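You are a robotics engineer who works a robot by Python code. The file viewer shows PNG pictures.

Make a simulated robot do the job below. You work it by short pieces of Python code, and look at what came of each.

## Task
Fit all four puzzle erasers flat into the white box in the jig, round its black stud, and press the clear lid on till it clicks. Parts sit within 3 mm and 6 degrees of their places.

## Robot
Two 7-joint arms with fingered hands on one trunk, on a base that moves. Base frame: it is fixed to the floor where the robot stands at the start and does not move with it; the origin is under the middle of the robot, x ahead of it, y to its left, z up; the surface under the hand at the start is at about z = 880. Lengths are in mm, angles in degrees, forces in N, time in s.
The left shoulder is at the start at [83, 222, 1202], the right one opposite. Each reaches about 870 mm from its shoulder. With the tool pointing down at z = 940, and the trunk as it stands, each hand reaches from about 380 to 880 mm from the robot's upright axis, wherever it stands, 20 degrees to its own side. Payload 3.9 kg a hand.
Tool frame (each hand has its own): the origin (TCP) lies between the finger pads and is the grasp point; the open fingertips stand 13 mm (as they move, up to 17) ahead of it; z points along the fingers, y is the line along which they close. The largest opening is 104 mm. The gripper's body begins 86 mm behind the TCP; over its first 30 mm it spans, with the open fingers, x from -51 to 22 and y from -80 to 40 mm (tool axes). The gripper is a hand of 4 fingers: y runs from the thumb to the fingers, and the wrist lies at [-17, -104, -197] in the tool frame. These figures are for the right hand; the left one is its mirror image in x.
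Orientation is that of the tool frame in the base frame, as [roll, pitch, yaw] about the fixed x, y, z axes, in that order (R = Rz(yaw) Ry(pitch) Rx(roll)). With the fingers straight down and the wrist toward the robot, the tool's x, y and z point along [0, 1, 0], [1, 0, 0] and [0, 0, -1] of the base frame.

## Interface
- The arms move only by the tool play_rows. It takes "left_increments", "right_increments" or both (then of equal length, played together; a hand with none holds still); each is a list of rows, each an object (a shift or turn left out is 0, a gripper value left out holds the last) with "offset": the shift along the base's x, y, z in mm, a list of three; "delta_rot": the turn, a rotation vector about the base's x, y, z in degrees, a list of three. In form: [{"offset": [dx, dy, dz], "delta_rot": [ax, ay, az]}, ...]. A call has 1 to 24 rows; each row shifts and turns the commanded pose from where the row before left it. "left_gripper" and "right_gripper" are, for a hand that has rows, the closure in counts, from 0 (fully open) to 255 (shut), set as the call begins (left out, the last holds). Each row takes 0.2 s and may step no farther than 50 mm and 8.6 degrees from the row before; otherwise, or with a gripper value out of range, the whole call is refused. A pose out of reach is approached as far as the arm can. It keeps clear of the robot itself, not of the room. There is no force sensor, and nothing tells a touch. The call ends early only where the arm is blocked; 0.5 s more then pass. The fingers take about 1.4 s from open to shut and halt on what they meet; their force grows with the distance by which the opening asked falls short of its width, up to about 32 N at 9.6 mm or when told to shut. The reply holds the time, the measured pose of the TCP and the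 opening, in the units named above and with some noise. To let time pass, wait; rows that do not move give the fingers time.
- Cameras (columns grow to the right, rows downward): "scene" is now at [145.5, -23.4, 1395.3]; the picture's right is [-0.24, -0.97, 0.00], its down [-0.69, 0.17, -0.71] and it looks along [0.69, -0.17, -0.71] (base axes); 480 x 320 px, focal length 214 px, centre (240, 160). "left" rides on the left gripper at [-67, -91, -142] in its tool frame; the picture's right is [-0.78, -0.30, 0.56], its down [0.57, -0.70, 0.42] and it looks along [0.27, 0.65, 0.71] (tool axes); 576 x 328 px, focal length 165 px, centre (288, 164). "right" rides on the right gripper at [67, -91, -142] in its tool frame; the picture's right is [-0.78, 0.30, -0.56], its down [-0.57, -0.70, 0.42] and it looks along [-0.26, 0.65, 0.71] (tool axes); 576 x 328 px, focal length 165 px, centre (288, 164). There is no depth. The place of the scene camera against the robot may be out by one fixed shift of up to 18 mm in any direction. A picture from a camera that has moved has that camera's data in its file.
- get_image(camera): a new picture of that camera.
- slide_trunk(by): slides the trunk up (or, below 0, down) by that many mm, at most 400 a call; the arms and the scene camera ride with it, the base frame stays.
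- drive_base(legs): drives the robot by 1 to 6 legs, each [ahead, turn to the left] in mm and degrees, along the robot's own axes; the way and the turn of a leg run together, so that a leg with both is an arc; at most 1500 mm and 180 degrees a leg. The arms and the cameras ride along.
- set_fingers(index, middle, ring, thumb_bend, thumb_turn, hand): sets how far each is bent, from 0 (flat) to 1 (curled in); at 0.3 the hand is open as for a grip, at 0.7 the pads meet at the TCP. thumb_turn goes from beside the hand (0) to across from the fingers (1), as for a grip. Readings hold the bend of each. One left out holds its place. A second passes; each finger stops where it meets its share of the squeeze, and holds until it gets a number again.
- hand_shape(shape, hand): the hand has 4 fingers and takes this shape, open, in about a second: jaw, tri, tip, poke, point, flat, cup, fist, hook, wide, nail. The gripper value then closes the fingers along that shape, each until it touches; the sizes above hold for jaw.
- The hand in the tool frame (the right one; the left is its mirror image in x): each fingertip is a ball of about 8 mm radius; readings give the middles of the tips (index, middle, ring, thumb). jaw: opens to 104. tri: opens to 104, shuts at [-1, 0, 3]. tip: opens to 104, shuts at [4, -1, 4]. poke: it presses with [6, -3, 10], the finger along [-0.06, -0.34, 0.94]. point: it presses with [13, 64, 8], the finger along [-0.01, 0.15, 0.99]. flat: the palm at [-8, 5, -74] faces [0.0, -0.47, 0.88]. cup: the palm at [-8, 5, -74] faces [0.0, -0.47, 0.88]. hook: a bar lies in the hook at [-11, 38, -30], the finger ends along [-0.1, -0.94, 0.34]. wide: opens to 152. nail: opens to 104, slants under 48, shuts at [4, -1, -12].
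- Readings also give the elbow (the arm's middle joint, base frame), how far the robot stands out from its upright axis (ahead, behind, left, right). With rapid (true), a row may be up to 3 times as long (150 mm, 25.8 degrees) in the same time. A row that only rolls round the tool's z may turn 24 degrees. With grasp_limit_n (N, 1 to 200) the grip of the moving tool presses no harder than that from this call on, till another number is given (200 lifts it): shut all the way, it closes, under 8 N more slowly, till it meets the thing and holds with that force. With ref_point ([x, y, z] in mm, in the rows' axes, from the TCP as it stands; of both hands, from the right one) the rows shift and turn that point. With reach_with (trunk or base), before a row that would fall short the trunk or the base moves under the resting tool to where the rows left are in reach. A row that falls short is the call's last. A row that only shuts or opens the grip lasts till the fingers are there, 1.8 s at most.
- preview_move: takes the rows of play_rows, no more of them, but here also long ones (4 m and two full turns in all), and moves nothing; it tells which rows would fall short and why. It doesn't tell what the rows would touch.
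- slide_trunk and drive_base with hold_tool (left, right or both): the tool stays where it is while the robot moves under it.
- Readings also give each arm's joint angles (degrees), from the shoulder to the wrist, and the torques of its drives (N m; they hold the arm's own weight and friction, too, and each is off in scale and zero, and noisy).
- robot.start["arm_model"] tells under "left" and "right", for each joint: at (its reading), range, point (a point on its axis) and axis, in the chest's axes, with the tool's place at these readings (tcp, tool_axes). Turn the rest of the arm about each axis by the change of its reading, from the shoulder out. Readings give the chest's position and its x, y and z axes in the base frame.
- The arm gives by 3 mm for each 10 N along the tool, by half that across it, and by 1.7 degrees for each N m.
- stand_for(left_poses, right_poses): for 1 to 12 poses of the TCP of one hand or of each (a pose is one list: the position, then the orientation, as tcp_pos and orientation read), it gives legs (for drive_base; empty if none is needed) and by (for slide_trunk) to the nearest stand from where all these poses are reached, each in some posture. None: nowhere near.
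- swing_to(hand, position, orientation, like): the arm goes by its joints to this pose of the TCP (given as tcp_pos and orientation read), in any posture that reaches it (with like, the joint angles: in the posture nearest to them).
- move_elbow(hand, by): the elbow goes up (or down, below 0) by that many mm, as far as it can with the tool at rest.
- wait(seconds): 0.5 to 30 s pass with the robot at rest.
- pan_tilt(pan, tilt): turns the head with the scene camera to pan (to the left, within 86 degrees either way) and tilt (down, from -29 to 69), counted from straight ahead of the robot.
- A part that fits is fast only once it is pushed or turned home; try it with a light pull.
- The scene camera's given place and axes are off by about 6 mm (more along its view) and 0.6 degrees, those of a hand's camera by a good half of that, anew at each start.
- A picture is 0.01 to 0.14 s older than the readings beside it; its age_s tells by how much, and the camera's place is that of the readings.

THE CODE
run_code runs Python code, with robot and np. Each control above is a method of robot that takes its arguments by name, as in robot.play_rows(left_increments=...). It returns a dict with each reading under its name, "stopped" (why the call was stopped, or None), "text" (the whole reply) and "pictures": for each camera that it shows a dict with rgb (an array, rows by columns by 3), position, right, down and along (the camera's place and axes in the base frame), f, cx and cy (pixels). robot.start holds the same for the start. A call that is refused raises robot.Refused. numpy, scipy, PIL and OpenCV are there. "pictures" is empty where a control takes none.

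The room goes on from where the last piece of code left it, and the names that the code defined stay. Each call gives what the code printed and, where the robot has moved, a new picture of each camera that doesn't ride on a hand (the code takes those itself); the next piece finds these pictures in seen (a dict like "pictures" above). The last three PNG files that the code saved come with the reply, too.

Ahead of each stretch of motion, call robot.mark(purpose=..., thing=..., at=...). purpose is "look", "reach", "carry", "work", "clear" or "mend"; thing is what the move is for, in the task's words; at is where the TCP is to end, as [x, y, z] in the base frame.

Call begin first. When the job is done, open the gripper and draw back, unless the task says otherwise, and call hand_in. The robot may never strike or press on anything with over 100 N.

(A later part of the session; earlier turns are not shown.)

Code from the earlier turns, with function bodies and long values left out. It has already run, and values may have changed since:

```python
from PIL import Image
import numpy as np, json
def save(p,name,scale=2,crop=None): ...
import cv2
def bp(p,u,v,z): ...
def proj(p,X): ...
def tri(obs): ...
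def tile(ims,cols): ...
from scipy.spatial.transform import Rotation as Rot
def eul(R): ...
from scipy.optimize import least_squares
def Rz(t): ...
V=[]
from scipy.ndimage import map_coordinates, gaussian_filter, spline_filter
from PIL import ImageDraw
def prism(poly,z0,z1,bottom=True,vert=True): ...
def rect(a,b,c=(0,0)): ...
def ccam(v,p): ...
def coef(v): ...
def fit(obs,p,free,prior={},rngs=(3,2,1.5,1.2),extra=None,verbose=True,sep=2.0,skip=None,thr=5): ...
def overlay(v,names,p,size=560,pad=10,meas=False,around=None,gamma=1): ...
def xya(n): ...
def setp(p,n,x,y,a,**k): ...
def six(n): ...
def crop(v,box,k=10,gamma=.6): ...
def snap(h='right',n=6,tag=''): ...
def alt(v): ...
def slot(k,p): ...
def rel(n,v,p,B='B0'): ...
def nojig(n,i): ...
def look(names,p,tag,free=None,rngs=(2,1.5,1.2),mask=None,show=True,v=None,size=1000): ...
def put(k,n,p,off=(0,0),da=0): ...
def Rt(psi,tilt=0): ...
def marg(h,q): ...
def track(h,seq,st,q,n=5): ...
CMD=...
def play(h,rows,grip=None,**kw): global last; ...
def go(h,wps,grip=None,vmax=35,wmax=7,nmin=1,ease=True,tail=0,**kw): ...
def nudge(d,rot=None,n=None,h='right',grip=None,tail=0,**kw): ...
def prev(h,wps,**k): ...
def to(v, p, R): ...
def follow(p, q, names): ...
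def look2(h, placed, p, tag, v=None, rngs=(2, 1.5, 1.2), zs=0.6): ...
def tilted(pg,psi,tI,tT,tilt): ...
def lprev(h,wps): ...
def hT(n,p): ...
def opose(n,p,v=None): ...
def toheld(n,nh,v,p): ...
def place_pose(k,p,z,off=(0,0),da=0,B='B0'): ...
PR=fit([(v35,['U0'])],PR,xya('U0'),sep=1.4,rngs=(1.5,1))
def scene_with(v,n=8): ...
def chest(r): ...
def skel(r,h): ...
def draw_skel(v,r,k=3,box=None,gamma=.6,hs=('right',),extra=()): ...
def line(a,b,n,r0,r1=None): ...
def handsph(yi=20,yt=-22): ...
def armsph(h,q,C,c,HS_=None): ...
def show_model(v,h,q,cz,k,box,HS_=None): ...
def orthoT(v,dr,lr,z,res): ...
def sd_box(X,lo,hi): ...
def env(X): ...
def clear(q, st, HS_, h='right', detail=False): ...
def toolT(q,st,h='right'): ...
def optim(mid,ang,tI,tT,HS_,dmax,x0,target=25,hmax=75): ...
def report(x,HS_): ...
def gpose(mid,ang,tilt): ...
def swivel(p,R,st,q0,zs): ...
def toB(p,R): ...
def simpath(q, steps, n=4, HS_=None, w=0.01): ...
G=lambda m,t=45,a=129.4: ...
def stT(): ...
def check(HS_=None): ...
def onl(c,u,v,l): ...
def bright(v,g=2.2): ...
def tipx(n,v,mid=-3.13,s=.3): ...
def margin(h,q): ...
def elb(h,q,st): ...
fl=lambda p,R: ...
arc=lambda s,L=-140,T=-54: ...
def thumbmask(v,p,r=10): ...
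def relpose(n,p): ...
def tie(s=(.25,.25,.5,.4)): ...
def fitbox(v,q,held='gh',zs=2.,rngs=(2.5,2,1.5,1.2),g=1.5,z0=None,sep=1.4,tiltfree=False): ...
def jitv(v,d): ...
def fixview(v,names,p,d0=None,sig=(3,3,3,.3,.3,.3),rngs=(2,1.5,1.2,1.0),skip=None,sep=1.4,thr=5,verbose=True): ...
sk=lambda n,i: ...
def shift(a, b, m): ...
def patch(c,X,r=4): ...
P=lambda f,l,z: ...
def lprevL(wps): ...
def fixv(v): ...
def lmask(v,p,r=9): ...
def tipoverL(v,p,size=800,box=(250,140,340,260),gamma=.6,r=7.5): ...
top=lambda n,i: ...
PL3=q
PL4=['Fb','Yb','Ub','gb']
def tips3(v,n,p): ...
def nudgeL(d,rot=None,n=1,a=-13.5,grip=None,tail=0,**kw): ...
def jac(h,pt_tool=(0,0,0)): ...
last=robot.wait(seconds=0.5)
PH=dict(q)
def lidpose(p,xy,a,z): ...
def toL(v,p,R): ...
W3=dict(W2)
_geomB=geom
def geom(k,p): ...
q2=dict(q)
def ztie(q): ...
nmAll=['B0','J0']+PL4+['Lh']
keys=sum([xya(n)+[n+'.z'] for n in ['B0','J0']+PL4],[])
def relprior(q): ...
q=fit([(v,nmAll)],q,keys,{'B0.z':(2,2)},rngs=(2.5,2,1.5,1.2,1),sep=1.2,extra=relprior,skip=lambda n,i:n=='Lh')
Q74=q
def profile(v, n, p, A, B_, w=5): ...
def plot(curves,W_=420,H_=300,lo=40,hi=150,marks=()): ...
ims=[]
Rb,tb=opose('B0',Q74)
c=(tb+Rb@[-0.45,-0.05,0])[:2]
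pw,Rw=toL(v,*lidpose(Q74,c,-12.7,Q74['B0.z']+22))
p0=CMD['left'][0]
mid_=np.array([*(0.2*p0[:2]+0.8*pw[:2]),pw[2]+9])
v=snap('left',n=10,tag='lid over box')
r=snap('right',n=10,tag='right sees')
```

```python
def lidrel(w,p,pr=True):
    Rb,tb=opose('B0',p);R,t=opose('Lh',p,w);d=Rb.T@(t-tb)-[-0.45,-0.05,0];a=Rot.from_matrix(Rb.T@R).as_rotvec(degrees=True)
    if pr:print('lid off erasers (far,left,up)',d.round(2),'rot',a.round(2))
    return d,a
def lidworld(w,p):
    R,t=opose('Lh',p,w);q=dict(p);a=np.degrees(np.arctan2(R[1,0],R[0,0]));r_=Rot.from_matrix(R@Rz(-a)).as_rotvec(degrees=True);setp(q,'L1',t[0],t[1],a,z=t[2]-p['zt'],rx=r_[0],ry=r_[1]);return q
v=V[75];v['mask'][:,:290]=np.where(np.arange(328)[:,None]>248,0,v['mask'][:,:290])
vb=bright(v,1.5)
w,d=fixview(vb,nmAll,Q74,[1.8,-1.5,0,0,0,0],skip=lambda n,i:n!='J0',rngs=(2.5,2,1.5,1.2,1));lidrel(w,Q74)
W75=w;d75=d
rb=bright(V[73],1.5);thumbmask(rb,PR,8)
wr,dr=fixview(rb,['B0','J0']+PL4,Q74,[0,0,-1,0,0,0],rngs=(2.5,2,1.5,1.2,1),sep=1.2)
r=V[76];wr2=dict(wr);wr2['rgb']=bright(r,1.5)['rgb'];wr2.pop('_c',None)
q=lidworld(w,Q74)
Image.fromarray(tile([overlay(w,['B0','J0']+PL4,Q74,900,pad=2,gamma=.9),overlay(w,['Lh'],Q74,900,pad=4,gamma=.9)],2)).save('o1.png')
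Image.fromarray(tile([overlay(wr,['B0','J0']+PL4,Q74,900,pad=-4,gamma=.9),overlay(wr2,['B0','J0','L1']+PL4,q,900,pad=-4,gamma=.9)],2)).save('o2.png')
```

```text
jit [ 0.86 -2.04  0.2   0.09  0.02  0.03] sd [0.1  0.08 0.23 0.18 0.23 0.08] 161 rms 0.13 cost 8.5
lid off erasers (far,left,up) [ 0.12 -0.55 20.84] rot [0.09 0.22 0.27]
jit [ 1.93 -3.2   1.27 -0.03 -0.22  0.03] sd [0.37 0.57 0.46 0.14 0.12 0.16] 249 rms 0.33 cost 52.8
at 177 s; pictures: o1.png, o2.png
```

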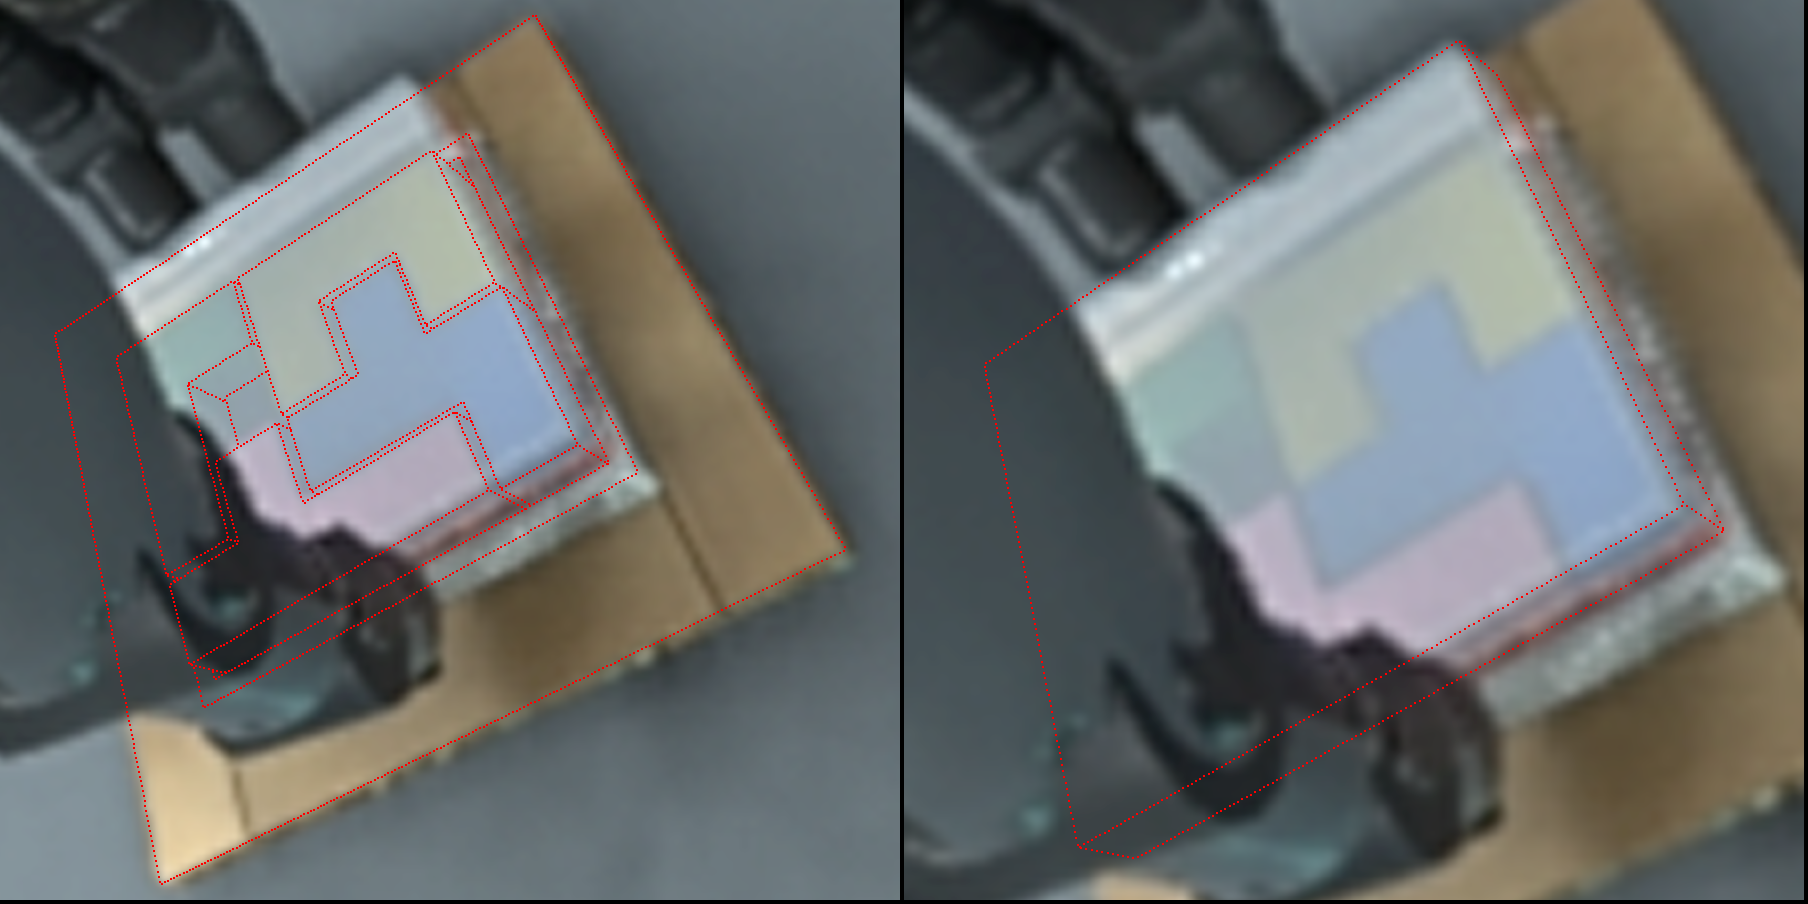

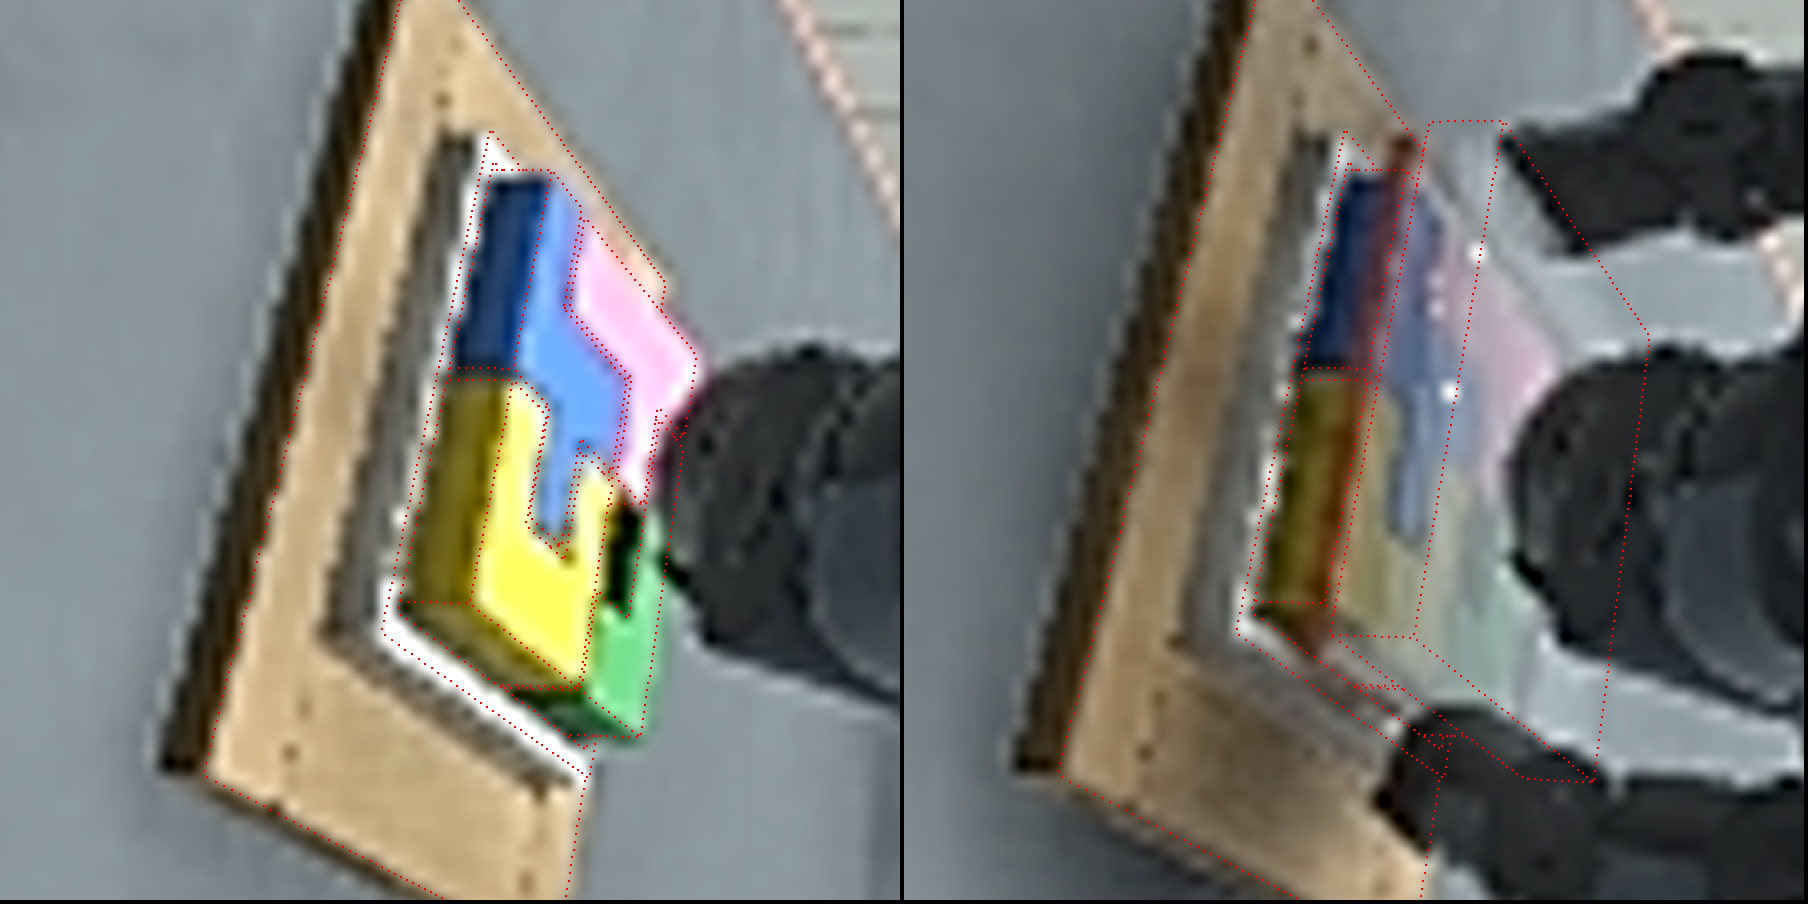

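```python
def zoom(v,box,k=22,lo=10,hi=150,step=5,pts=()):
    a=np.clip((v['rgb'].astype(float)-lo)/(hi-lo),0,1)**.8*255
    im=Image.fromarray(a.astype('uint8')).crop(box).resize((k*(box[2]-box[0]),k*(box[3]-box[1])),Image.BICUBIC);d=ImageDraw.Draw(im)
    for x in range(box[0]-box[0]%step+step,box[2],step):
        d.text(((x-box[0])*k+2,0),str(x),fill=(255,255,0))
        for y in range(box[1]-box[1]%step+step,box[3],step):d.ellipse([(x-box[0])*k-1,(y-box[1])*k-1,(x-box[0])*k+1,(y-box[1])*k+1],fill=(255,255,0))
    for y in range(box[1]-box[1]%step+step,box[3],step):d.text((0,(y-box[1])*k),str(y),fill=(255,255,0))
    for x,y in pts:d.rectangle([(x-box[0])*k-2,(y-box[1])*k-2,(x-box[0])*k+2,(y-box[1])*k+2],fill=(255,0,255))
    return np.array(im)
r=snap('right',n=20,tag='right sees');R77=r
l=snap('left',n=20,tag='left sees');L78=l
Image.fromarray(tile([zoom(V[73],(238,194,274,252),22),zoom(r,(238,194,274,252),22)],2)).save('o1.png')
Image.fromarray(zoom(l,(295,160,345,232),20,lo=20,hi=140)).save('o2.png')
print(last['left_joint torques'])
```

```text
view 77 right sees [ 413.4 -386.7  998.6] [ 370.7 -212.2  964.1]
   settled tcp [ 371.9  -213.44  962.42] [ 164.03   42.93 -121.87]
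view 78 left sees [ 285.4 -149.9 1054. ] [ 392.6 -104.2  913.2]
   settled tcp [ 390.6  -102.34  913.57] [178.88  -0.09  78.69]
[7.98, -6.04, 4.39, 8.09, -1.05, 0.41, 0.2]
at 177 s; pictures: o1.png, o2.png
```

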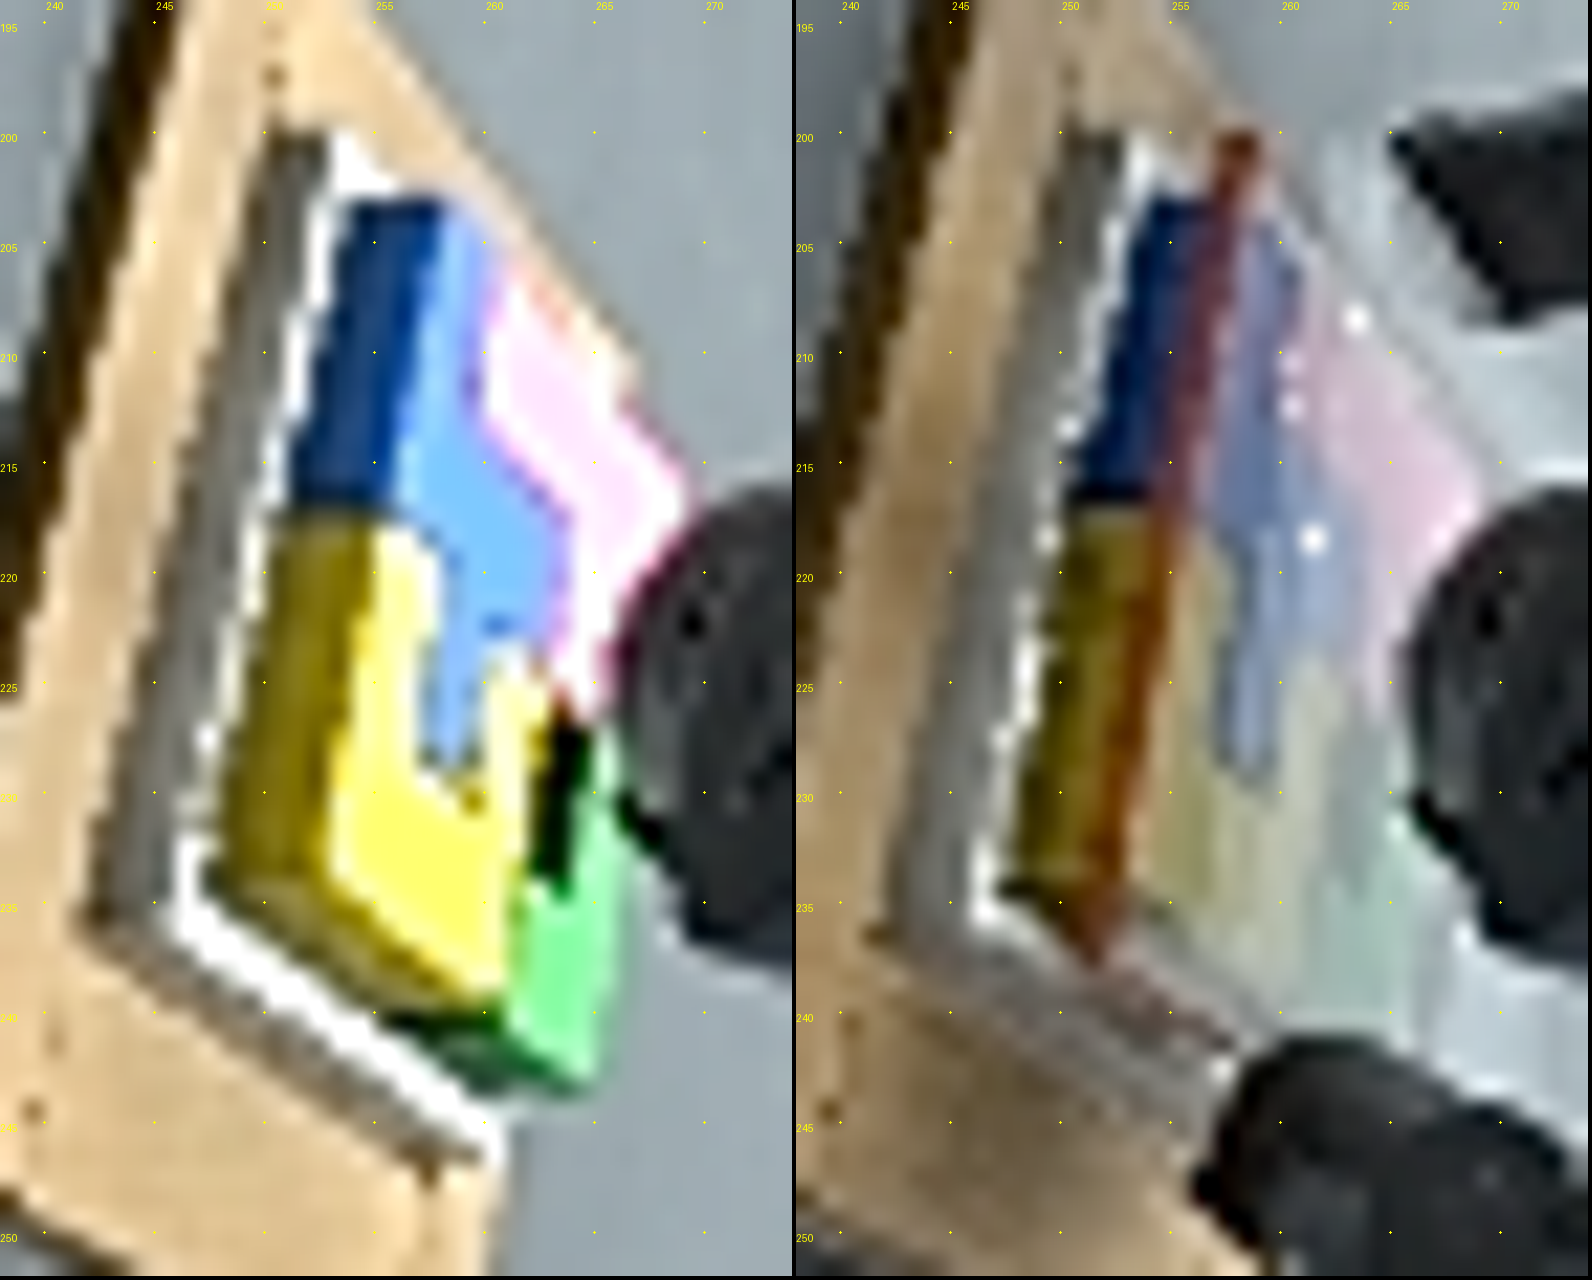

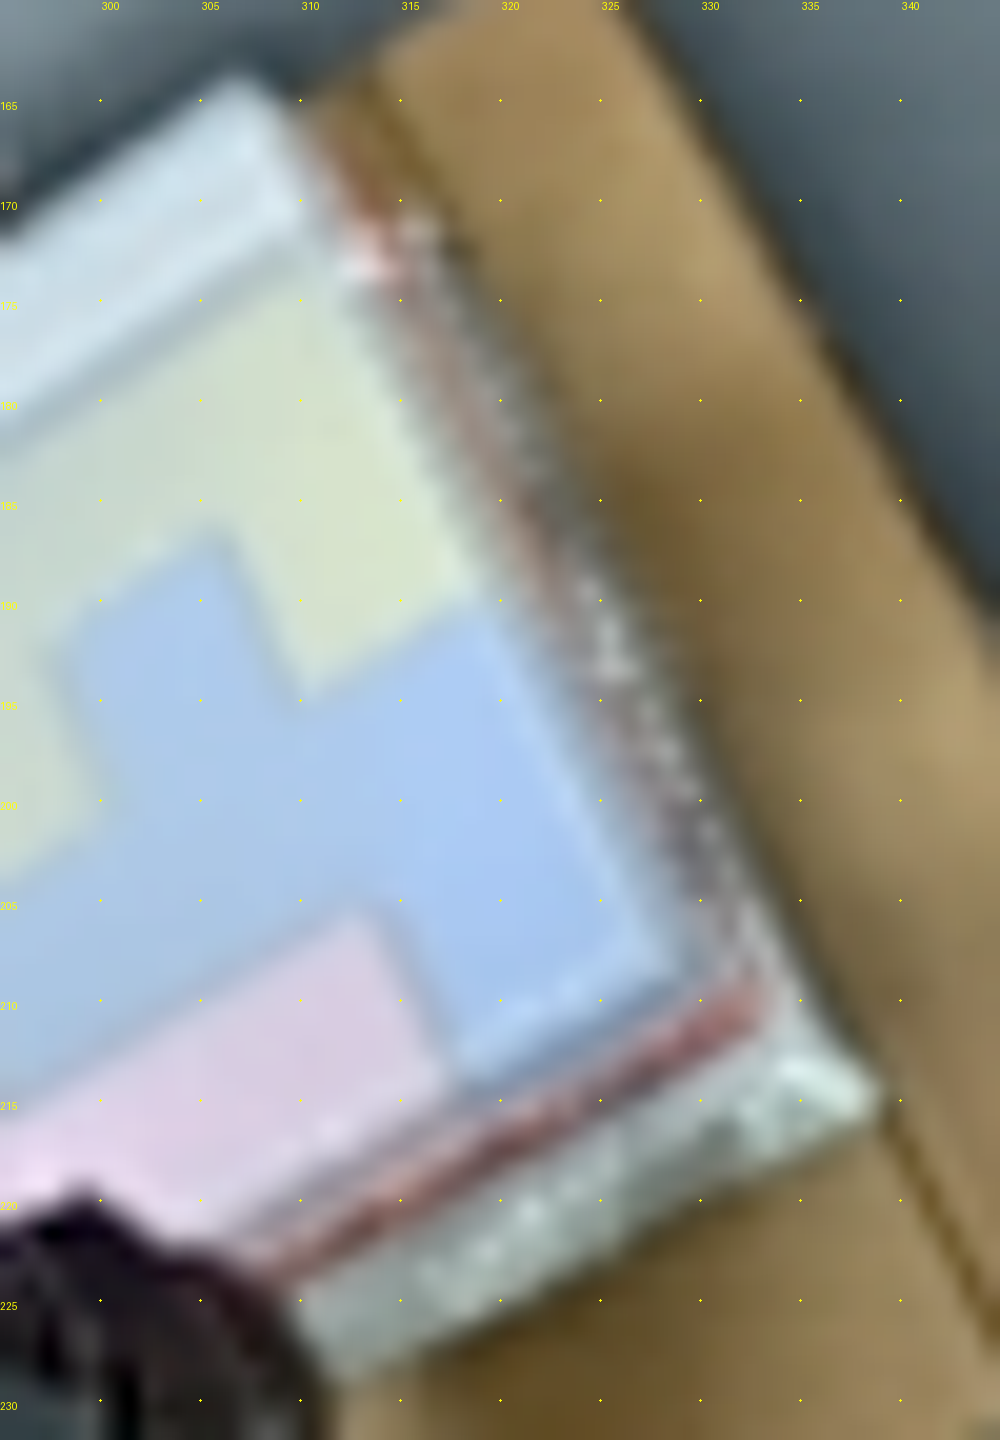

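```python
cl=ccam(W75,Q74);cr=ccam(wr,Q74);Rb,tb=opose('B0',Q74);inB=lambda X:(Rb.T@(X-tb)).round(2)
X,e=tri([(cl,333.3,211.2),(cr,257.1,199.8)]);print('near right bottom',inB(X),e)
for z in (16.5,17.5,18.5):
    print(z,'R far corner',inB(bp(cr,251.0,237.6,tb[2]+z)),'R near',inB(bp(cr,257.1,199.8,tb[2]+z)),'L near corner',inB(bp(cl,333.3,211.2,tb[2]+z)),'L near edge',inB(bp(cl,310,224.2,tb[2]+z)),'L right edge',inB(bp(cl,315.5,172.5,tb[2]+z)),inB(bp(cl,323.5,187,tb[2]+z)))
for z in (26,28,30):
    print(z,'L far top corner',inB(bp(cl,307.2,163.4,tb[2]+z)),'L near top corner',inB(bp(cl,328.8,208.7,tb[2]+z)),'R sparkles',inB(bp(cr,263.5,208.5,tb[2]+z)),inB(bp(cr,261.5,218.4,tb[2]+z)),inB(bp(cr,260.5,211.5,tb[2]+z)))
print('box corners in R',proj(cr,[tb+Rb@np.array(x) for x in ([-28.4,-34.65,10],[28.4,-34.65,10],[-28.4,-34.65,3.1],[28.4,-34.65,3.1],[-24.8,-31,17.3],[24.1,-30.4,17.3])]).round(2))
print('box corners in L',proj(cl,[tb+Rb@np.array(x) for x in ([-28.4,-34.65,10],[28.4,-34.65,10],[-28.4,-34.65,3.1],[28.4,-34.65,3.1])]).round(2))
print(inB(cl['position']),inB(cr['position']))
```

```text
near right bottom [-27.79 -34.31  15.75] [array([0.241135  , 0.12906479]), array([0.06504326, 0.13766704])]
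16.5 R far corner [ 29.63 -30.78  16.5 ] R near [-27.06 -36.34  16.5 ] L near corner [-27.85 -34.33  16.5 ] L near edge [-28.04  -6.73  16.5 ] L right edge [ 21.69 -35.66  16.5 ] [  0.12 -36.41  16.5 ]
17.5 R far corner [ 30.16 -33.07  17.5 ] R near [-26.   -38.57  17.5 ] L near corner [-28.25 -34.56  17.5 ] L near edge [-28.43  -7.14  17.5 ] L right edge [ 20.98 -35.89  17.5 ] [ -0.45 -36.63  17.5 ]
18.5 R far corner [ 30.69 -35.35  18.5 ] R near [-24.93 -40.81  18.5 ] L near corner [-28.64 -34.8   18.5 ] L near edge [-28.82  -7.56  18.5 ] L right edge [ 20.27 -36.12  18.5 ] [ -1.02 -36.85  18.5 ]
26 L far top corner [ 32.19 -33.83  26.  ] L near top corner [-27.51 -33.78  26.  ] R sparkles [-16.54 -25.88  26.  ] [  0.16 -27.1   26.  ] [ -7.38 -36.26  26.  ]
28 L far top corner [ 30.54 -34.34  28.  ] L near top corner [-28.34 -34.29  28.  ] R sparkles [-14.41 -31.01  28.  ] [  1.94 -32.2   28.  ] [ -5.45 -41.18  28.  ]
30 L far top corner [ 28.89 -34.84  30.  ] L near top corner [-29.18 -34.8   30.  ] R sparkles [-12.29 -36.14  30.  ] [  3.72 -37.31  30.  ] [ -3.51 -46.09  30.  ]
box corners in R [[253.88 199.54]
 [246.01 235.85]
 [249.98 199.59]
 [241.6  235.7 ]
 [258.37 202.48]
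 [252.39 233.69]]
box corners in L [[336.28 213.1 ]
 [315.18 171.01]
 [338.73 214.66]
 [317.67 173.27]]
[-89.13 -71.26 173.13] [  85.21 -271.25  121.63]
at 177 s; pictures: none, as the robot has not moved
```

```python
def prof2(v,c,A,B_,w=4,ns=30):
    a,b=proj(c,[A,B_]);d=(b-a)/np.linalg.norm(b-a);N=np.array([-d[1],d[0]])
    ts=np.arange(-w,w+.01,.05);s=np.linspace(0,1,ns);pts=a+s[:,None,None]*(b-a)+ts[None,:,None]*N
    return ts,np.stack([map_coordinates(cf,[pts[...,1]-.5,pts[...,0]-.5],order=3,prefilter=False,mode='nearest').mean(0) for cf in coef(v)],1),(a+b)/2,N
def feat(v,c,A,B_,kind,rng=1.5,O=None):
    ts,pr,m,N=prof2(v,c,A,B_,rng+1.5)
    if kind=='red':y=pr[:,0]-pr[:,1]*1.0;y=y-np.linspace(y[0],y[-1],len(y))
    else:
        lum=pr@[.2,.4,.4];y=np.gradient(np.convolve(lum,np.ones(11)/11,'same'));y*=np.sign((proj(c,O)[0]-m)@N)*(1 if kind=='drop' else -1)
    j=np.where(abs(ts)<=rng,y,-1e9).argmax();return m+N*ts[j],N,ts[j],y[j]
def lidfeats(which):
    F=[]
    if 'far' in which:F+=[('far',(1,-.95,1),(1,-.6,1),'drop')]
    if 'farall' in which:F+=[('far',(1,-.9,1),(1,-.1,1),'drop'),('far',(1,.1,1),(1,.9,1),'drop')]
    if 'left' in which:F+=[('left',(.9,1,1),(.1,1,1),'drop')]
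    if 'near' in which:F+=[('near',(-1,-.85,1),(-1,-.3,1),'drop'),('nearband',(-1,-.9,'b'),(-1,-.6,'b'),'red'),('nearband',(-1,-.6,'b'),(-1,-.25,'b'),'red')]
    if 'right' in which:F+=[('right',(.85,-1,1),(.1,-1,1),'drop'),('right',(-.1,-1,1),(-.85,-1,1),'drop')]
    if 'rband' in which:F+=[('rband',(.8,-1,'b'),(.1,-1,'b'),'red'),('rband',(-.1,-1,'b'),(-.8,-1,'b'),'red')]
    if 'fband' in which:F+=[('fband',(1,-.85,'b'),(1,-.3,'b'),'red')]
    return F
lp=lambda u,p:np.array([u[0]*p['la'],u[1]*p['lb'],p['hb']/2 if u[2]=='b' else u[2]*p['lh']])
PJ=dict(Q74);PJ.update(la=29.3,lb=35.5,lh=11.5,hb=3.0);setp(PJ,'Lh',0.1,1.7,-1.3,z=-15.4,rx=0,ry=0)
Wl=jitv(L78,d75);Wr=jitv(R77,dr)
def lidW(p,w):return opose('Lh',p,w)
def getobs(p,views):
    O=[]
    for v,wl,which in views:
        c=ccam(v,p);R,t=lidW(p,wl)
        for nm_,A,B_,kind in lidfeats(which):
            q_,N,off,y=feat(v,c,t+R@lp(A,p),t+R@lp(B_,p),kind,1.2 if kind=='drop' else 1.6,t+R@[0,0,p['lh']]);O.append((v,wl,nm_,A,B_,q_,N,off,y))
    return O
views=[(V[72],V[72],['far','near','right','rband']),(V[74],V[74],['far','near','right','rband']),(Wl,Wl,['far','near','right','rband']),(Wr,Wl,['rband','fband'])]
O=getobs(PJ,views)
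for o in O:print(o[0]['tag'],o[2],round(o[7],2),round(o[8],2))
lidrel(Wl,PJ)
```

```text
lid lifted far -0.1 1.59
lid lifted near 0.4 0.9
lid lifted nearband 1.15 20.26
lid lifted nearband 1.0 16.61
lid lifted right -1.15 0.75
lid lifted right -1.15 0.5
lid lifted rband -0.0 15.61
lid lifted rband -0.45 12.37
lid near box far -0.2 1.23
lid near box near 0.2 0.97
lid near box nearband 1.1 23.4
lid near box nearband 0.95 21.87
lid near box right 0.35 0.89
lid near box right 0.3 0.7
lid near box rband -0.1 15.68
lid near box rband -0.15 12.82
left sees far -0.05 1.9
left sees near 0.25 1.03
left sees nearband 1.1 16.09
left sees nearband 0.95 12.12
left sees right 0.35 0.71
left sees right 0.65 0.69
left sees rband -0.0 10.16
left sees rband 0.15 7.3
right sees rband 0.15 20.81
right sees rband -0.2 24.47
right sees fband 0.1 7.39
lid off erasers (far,left,up) [ 0.86  0.83 17.13] rot [0.09 0.22 0.31]
at 177 s; pictures: none, as the robot has not moved
```

```python
def lp(u,p):
    if u[2]=='b':return np.array([u[0]*(p['la']-p['lt']/2),u[1]*(p['lb']-p['lt']/2),p['hb']/2])
    return np.array([u[0]*p['la'],u[1]*p['lb'],u[2]*p['lh']])
PJ['lt']=1.5
SIG=dict(far=.15,left=.2,near=.3,nearband=.25,right=.5,rband=.3,fband=.4)
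def lsolve(p,O,ends=(),keys=None,pri=None,extra=None):
    keys=keys or six('Lh')+['la','lb','lh','lt']
    pri=pri or {'Lh.rx':(0,.5),'Lh.ry':(0,.5),'lt':(1.5,.7),'lh':(11.5,1.5)}
    def f(x,ret=False):
        q=dict(p);q.update(zip(keys,x));r_=[]
        for v,wl,nm_,A,B_,pt,N,_,_ in O:
            c=ccam(v,q);R,t=lidW(q,wl);a,b=proj(c,[t+R@lp(A,q),t+R@lp(B_,q)]);r_.append((((a+b)/2-pt)@N)/SIG[nm_])
        for v,wl,u,pt,N,s in ends:
            c=ccam(v,q);R,t=lidW(q,wl);r_.append((proj(c,t+R@np.array([u[0]*q['la'],u[1]*q['lb'],u[2]]))[0]-pt)@N/s)
        if ret:return np.array(r_)
        r_=np.array(r_);r_=np.sign(r_)*np.sqrt(2*(np.sqrt(1+r_**2)-1))
        return np.concatenate([r_,[(q[k]-m)/s for k,(m,s) in pri.items() if k in keys],[(q['lb']-q['la']-6.27)/.1]]+([extra(q)] if extra else []))
    x0=np.array([p[k] for k in keys],float);s=least_squares(lambda d:f(x0+d-1),np.ones(len(x0)),diff_step=1e-4);x=x0+s.x-1
    sd=np.sqrt(np.diag(np.linalg.pinv(s.jac.T@s.jac)));print(' '.join('%s=%.2f(%.2f)'%z for z in zip(keys,x,sd)));print(f(x,True).round(1))
    q=dict(p);q.update(zip(keys,x));return q
# ends of the band in the side view, taken relative to the box corners in the same picture
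ends=[(Wr,Wl,(-1,-1,1.5),np.array([258.1,199.85-0.35]),np.array([0,1.]),.25),(Wr,Wl,(1,-1,0),np.array([251,237.6-0.2]),np.array([0,1.]),.6)]
views=[(V[74],V[74],['far','near','right','rband']),(V[72],V[72],['far','near','rband']),(Wl,Wl,['far','near','right','rband']),(Wr,Wl,['rband','fband'])]
q=dict(PJ)
for it in range(2):
    O=getobs(q,views);q=lsolve(q,O,ends);lidrel(Wl,q)
PJ2=q
def lidover(v,wl,p,box,k=20,**kw):
    c=ccam(v,p);R,t=lidW(p,wl);P_=[]
    cs=[(1,1),(1,-1),(-1,-1),(-1,1),(1,1)]
    for z in (0,p['lh']):
        for a,b in zip(cs[:-1],cs[1:]):
            for s in np.linspace(0,1,30):P_.append(t+R@np.array([*((np.array(a)*(1-s)+np.array(b)*s)*[p['la'],p['lb']]),z]))
    return zoom(v,box,k,pts=proj(c,P_),step=50,**kw)
Image.fromarray(tile([lidover(Wr,Wl,q,(238,194,274,252),20),lidover(Wl,Wl,q,(285,160,345,232),16,lo=20,hi=140)],2)).save('o1.png')
```

```text
Lh.x=0.57(0.33) Lh.y=1.28(0.28) Lh.z=-15.76(0.47) Lh.a=-1.06(0.53) Lh.rx=-0.32(0.48) Lh.ry=-0.14(0.42) la=29.10(0.18) lb=35.37(0.21) lh=10.99(0.53) lt=0.83(0.41)
[ 0.6  0.7 -0.2  0.  -1.3 -1.5  0.8  0.4 -0.1 -0.  -0.4 -0.2  0.3  1.4 -0.4  0.5 -0.2  0.  -1.3 -2.2  0.5 -0.4 -0.6  0.4 -0.2  0.2 -0.1]
lid off erasers (far,left,up) [ 1.34  0.42 16.77] rot [-0.23  0.07  0.55]
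Lh.x=0.69(0.32) Lh.y=1.18(0.28) Lh.z=-15.71(0.47) Lh.a=-1.26(0.52) Lh.rx=-0.22(0.49) Lh.ry=-0.10(0.42) la=29.17(0.18) lb=35.44(0.21) lh=10.88(0.52) lt=0.97(0.41)
[ 0.6  0.5 -0.3  0.1 -1.7 -1.8  0.4  0.5 -0.1 -0.2 -0.3  0.1  0.1  1.3 -0.4  0.3 -0.3  0.1  1.8 -2.6  0.1 -0.5 -0.7  0.3 -0.2 -0.1 -0.1]
lid off erasers (far,left,up) [ 1.46  0.32 16.82] rot [-0.13  0.11  0.34]
at 177 s; pictures: o1.png
```

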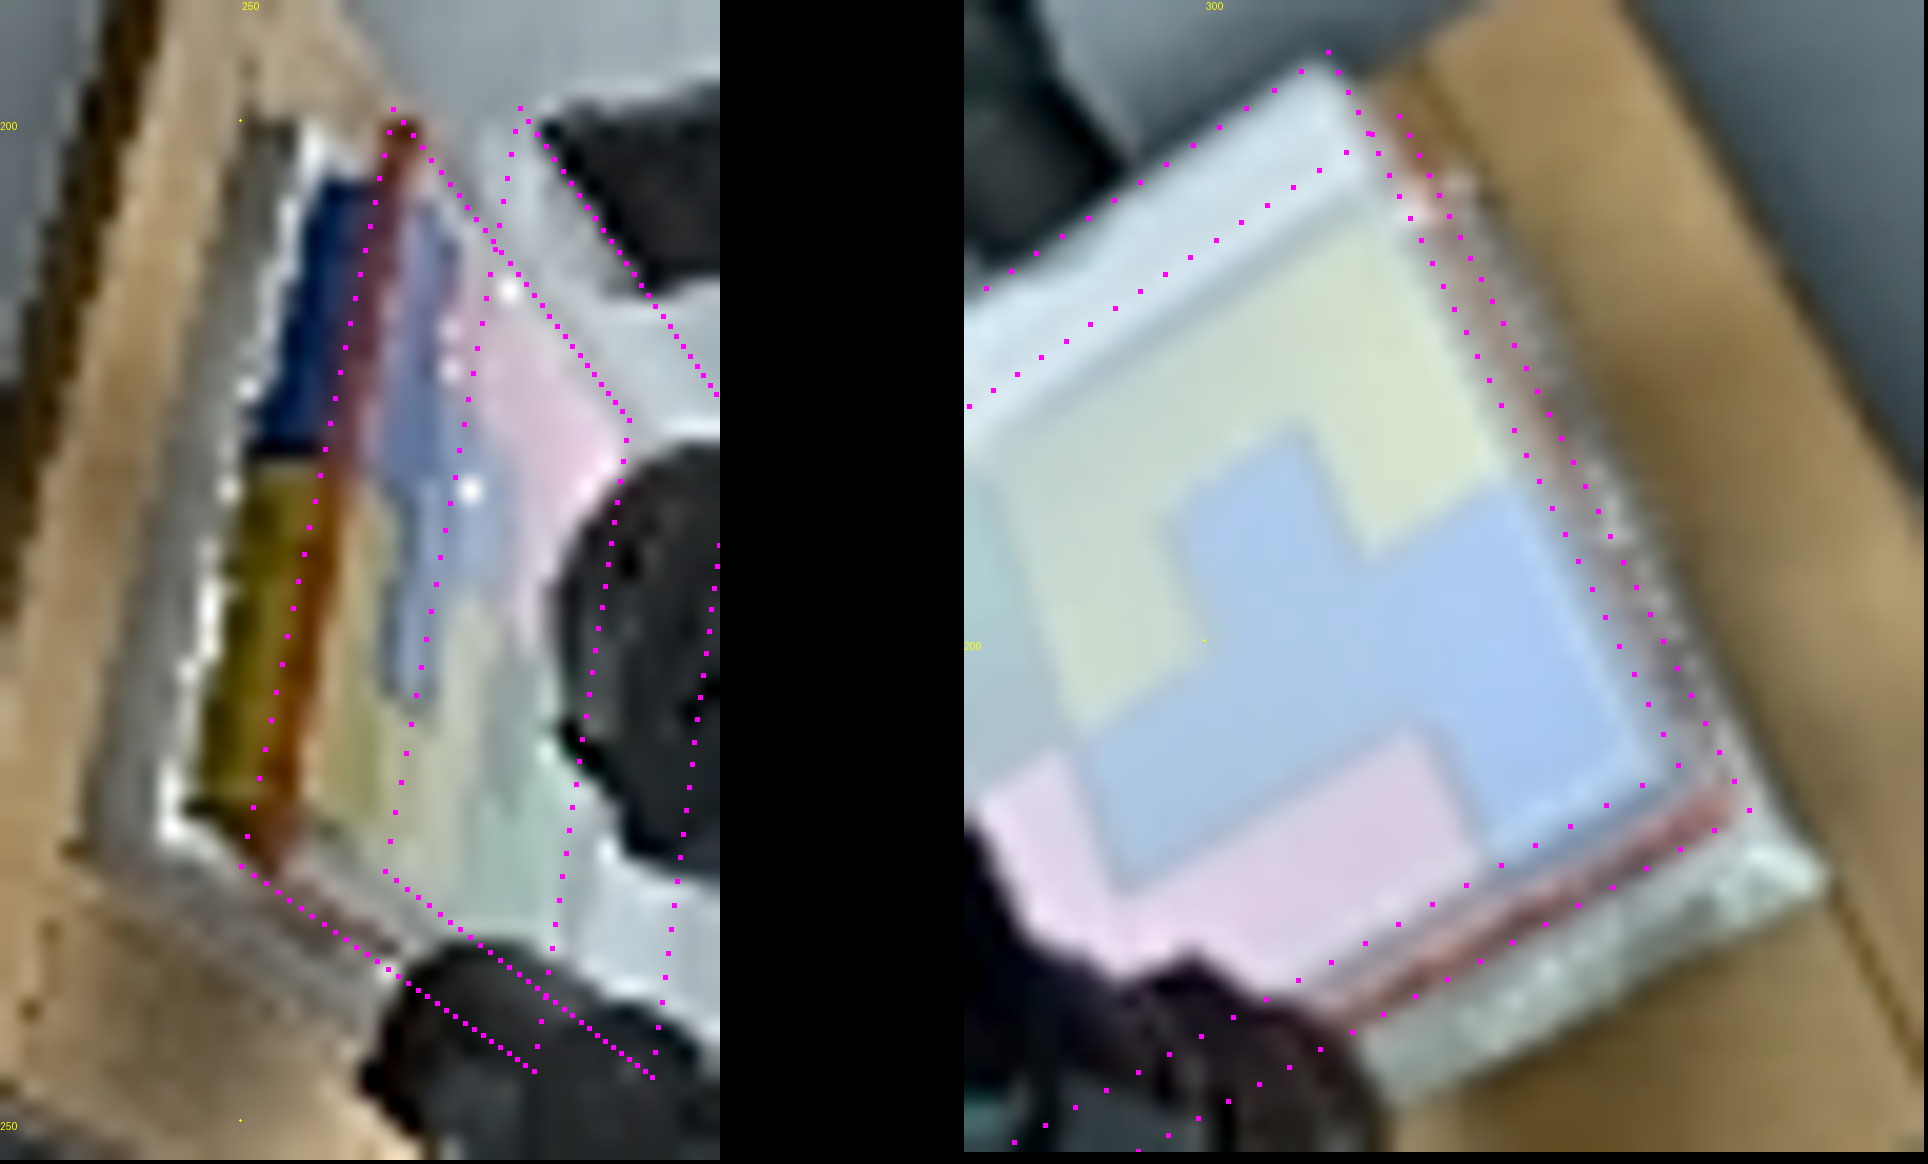

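```python
nudgeL([-1.1,-0.35,0],rot=[0,0,-0.3],n=1,a=-12.9)
nudgeL([0,0,-4.5],n=2,a=-12.9,tail=2)
def both(tag,p,d0,dr0,solve_=True):
    l=snap('left',n=14,tag=tag);lmask(l,p);l['mask'][248:,:290]=0;r=snap('right',n=14,tag=tag+' side')
    _,d=fixview(bright(l,1.5),['B0','J0']+PL4+['Lh'],p,d0,skip=lambda n,i:n!='J0',rngs=(2.5,2,1.5,1.2,1));wl=jitv(l,d)
    m=np.zeros((328,576),'uint8');cv2.fillPoly(m,[np.array([[243,182],[252,186],[247,200],[240,236],[246,244],[244,254],[226,248]])],1)
    s=shift(V[73],r,m);print('side view shift',s.round(2))
    w=dict(wr);w['rgb']=r['rgb'];w.pop('_c',None);w['cx']=wr['cx']+s[0];w['cy']=wr['cy']+s[1]
    lidrel(wl,p);return wl,w,d
Wl2,Wr2,d79=both('lid lowered',PJ2,d75,dr)
Image.fromarray(tile([lidover(Wr2,Wl2,PJ2,(238,194,274,252),20),lidover(Wl2,Wl2,PJ2,(285,160,345,232),16,lo=20,hi=140)],2)).save('o1.png')
Image.fromarray(tile([zoom(Wr2,(238,194,274,252),20),zoom(Wl2,(290,160,345,232),16,lo=20,hi=140)],2)).save('o2.png')
```

```text
t 177.7 stopped None tcp [390.7, -104.0, 912.7] ori [178.6, 0.0, 78.1] psi -11.90 open 52.4 tips [-9.5, 33.0, 4.3] [0.2, -37.3, 2.5] bend [0.51, 0.51, 0.99, 0.48, 1.0]
   q [21.8, 5.8, -67.9, 98.0, -13.4, -84.4, 67.9] tq [8.74, -6.85, 4.5, 7.56, -1.0, 0.41, 0.29] elbow [172.1, 254.8, 1044.0] chest [-33.3, 52.9, 1313.3] base [-34.8, 51.3, -4.4]
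   cmd [ 391.34 -104.81  913.49] [178.46   0.08  78.27]
t 178.6 stopped None tcp [390.8, -103.7, 908.8] ori [178.6, 0.0, 78.1] psi -11.90 open 52.4 tips [-9.5, 33.0, 4.3] [0.2, -37.3, 2.5] bend [0.51, 0.51, 0.99, 0.48, 1.0]
   q [21.8, 5.8, -68.0, 97.2, -13.5, -83.7, 68.2] tq [8.26, -6.9, 4.28, 7.68, -1.06, 0.29, 0.21] elbow [171.0, 256.8, 1049.4] chest [-33.3, 52.8, 1313.3] base [-34.8, 51.3, -4.4]
   cmd [ 391.34 -104.81  908.99] [178.46   0.08  78.27]
view 79 lid lowered [ 285.3 -150.3 1050.1] [ 390.8 -103.7  908.8]
   settled tcp [ 391.09 -104.07  909.67] [178.79   0.03  78.16]
view 80 lid lowered side [ 413.3 -386.8  998.6] [ 370.5 -212.3  964.1]
   settled tcp [ 371.8  -213.55  962.39] [ 164.04   42.93 -121.86]
jit [ 0.14 -0.68  0.23  0.23  0.23  0.25] sd [0.09 0.07 0.23 0.18 0.23 0.07] 187 rms 0.16 cost 15.8
side view shift [-0.03 -0.03]
lid off erasers (far,left,up) [ 1.28 -0.1  12.94] rot [-0.17  0.26  0.03]
at 179 s; pictures: scene, o1.png, o2.png
```

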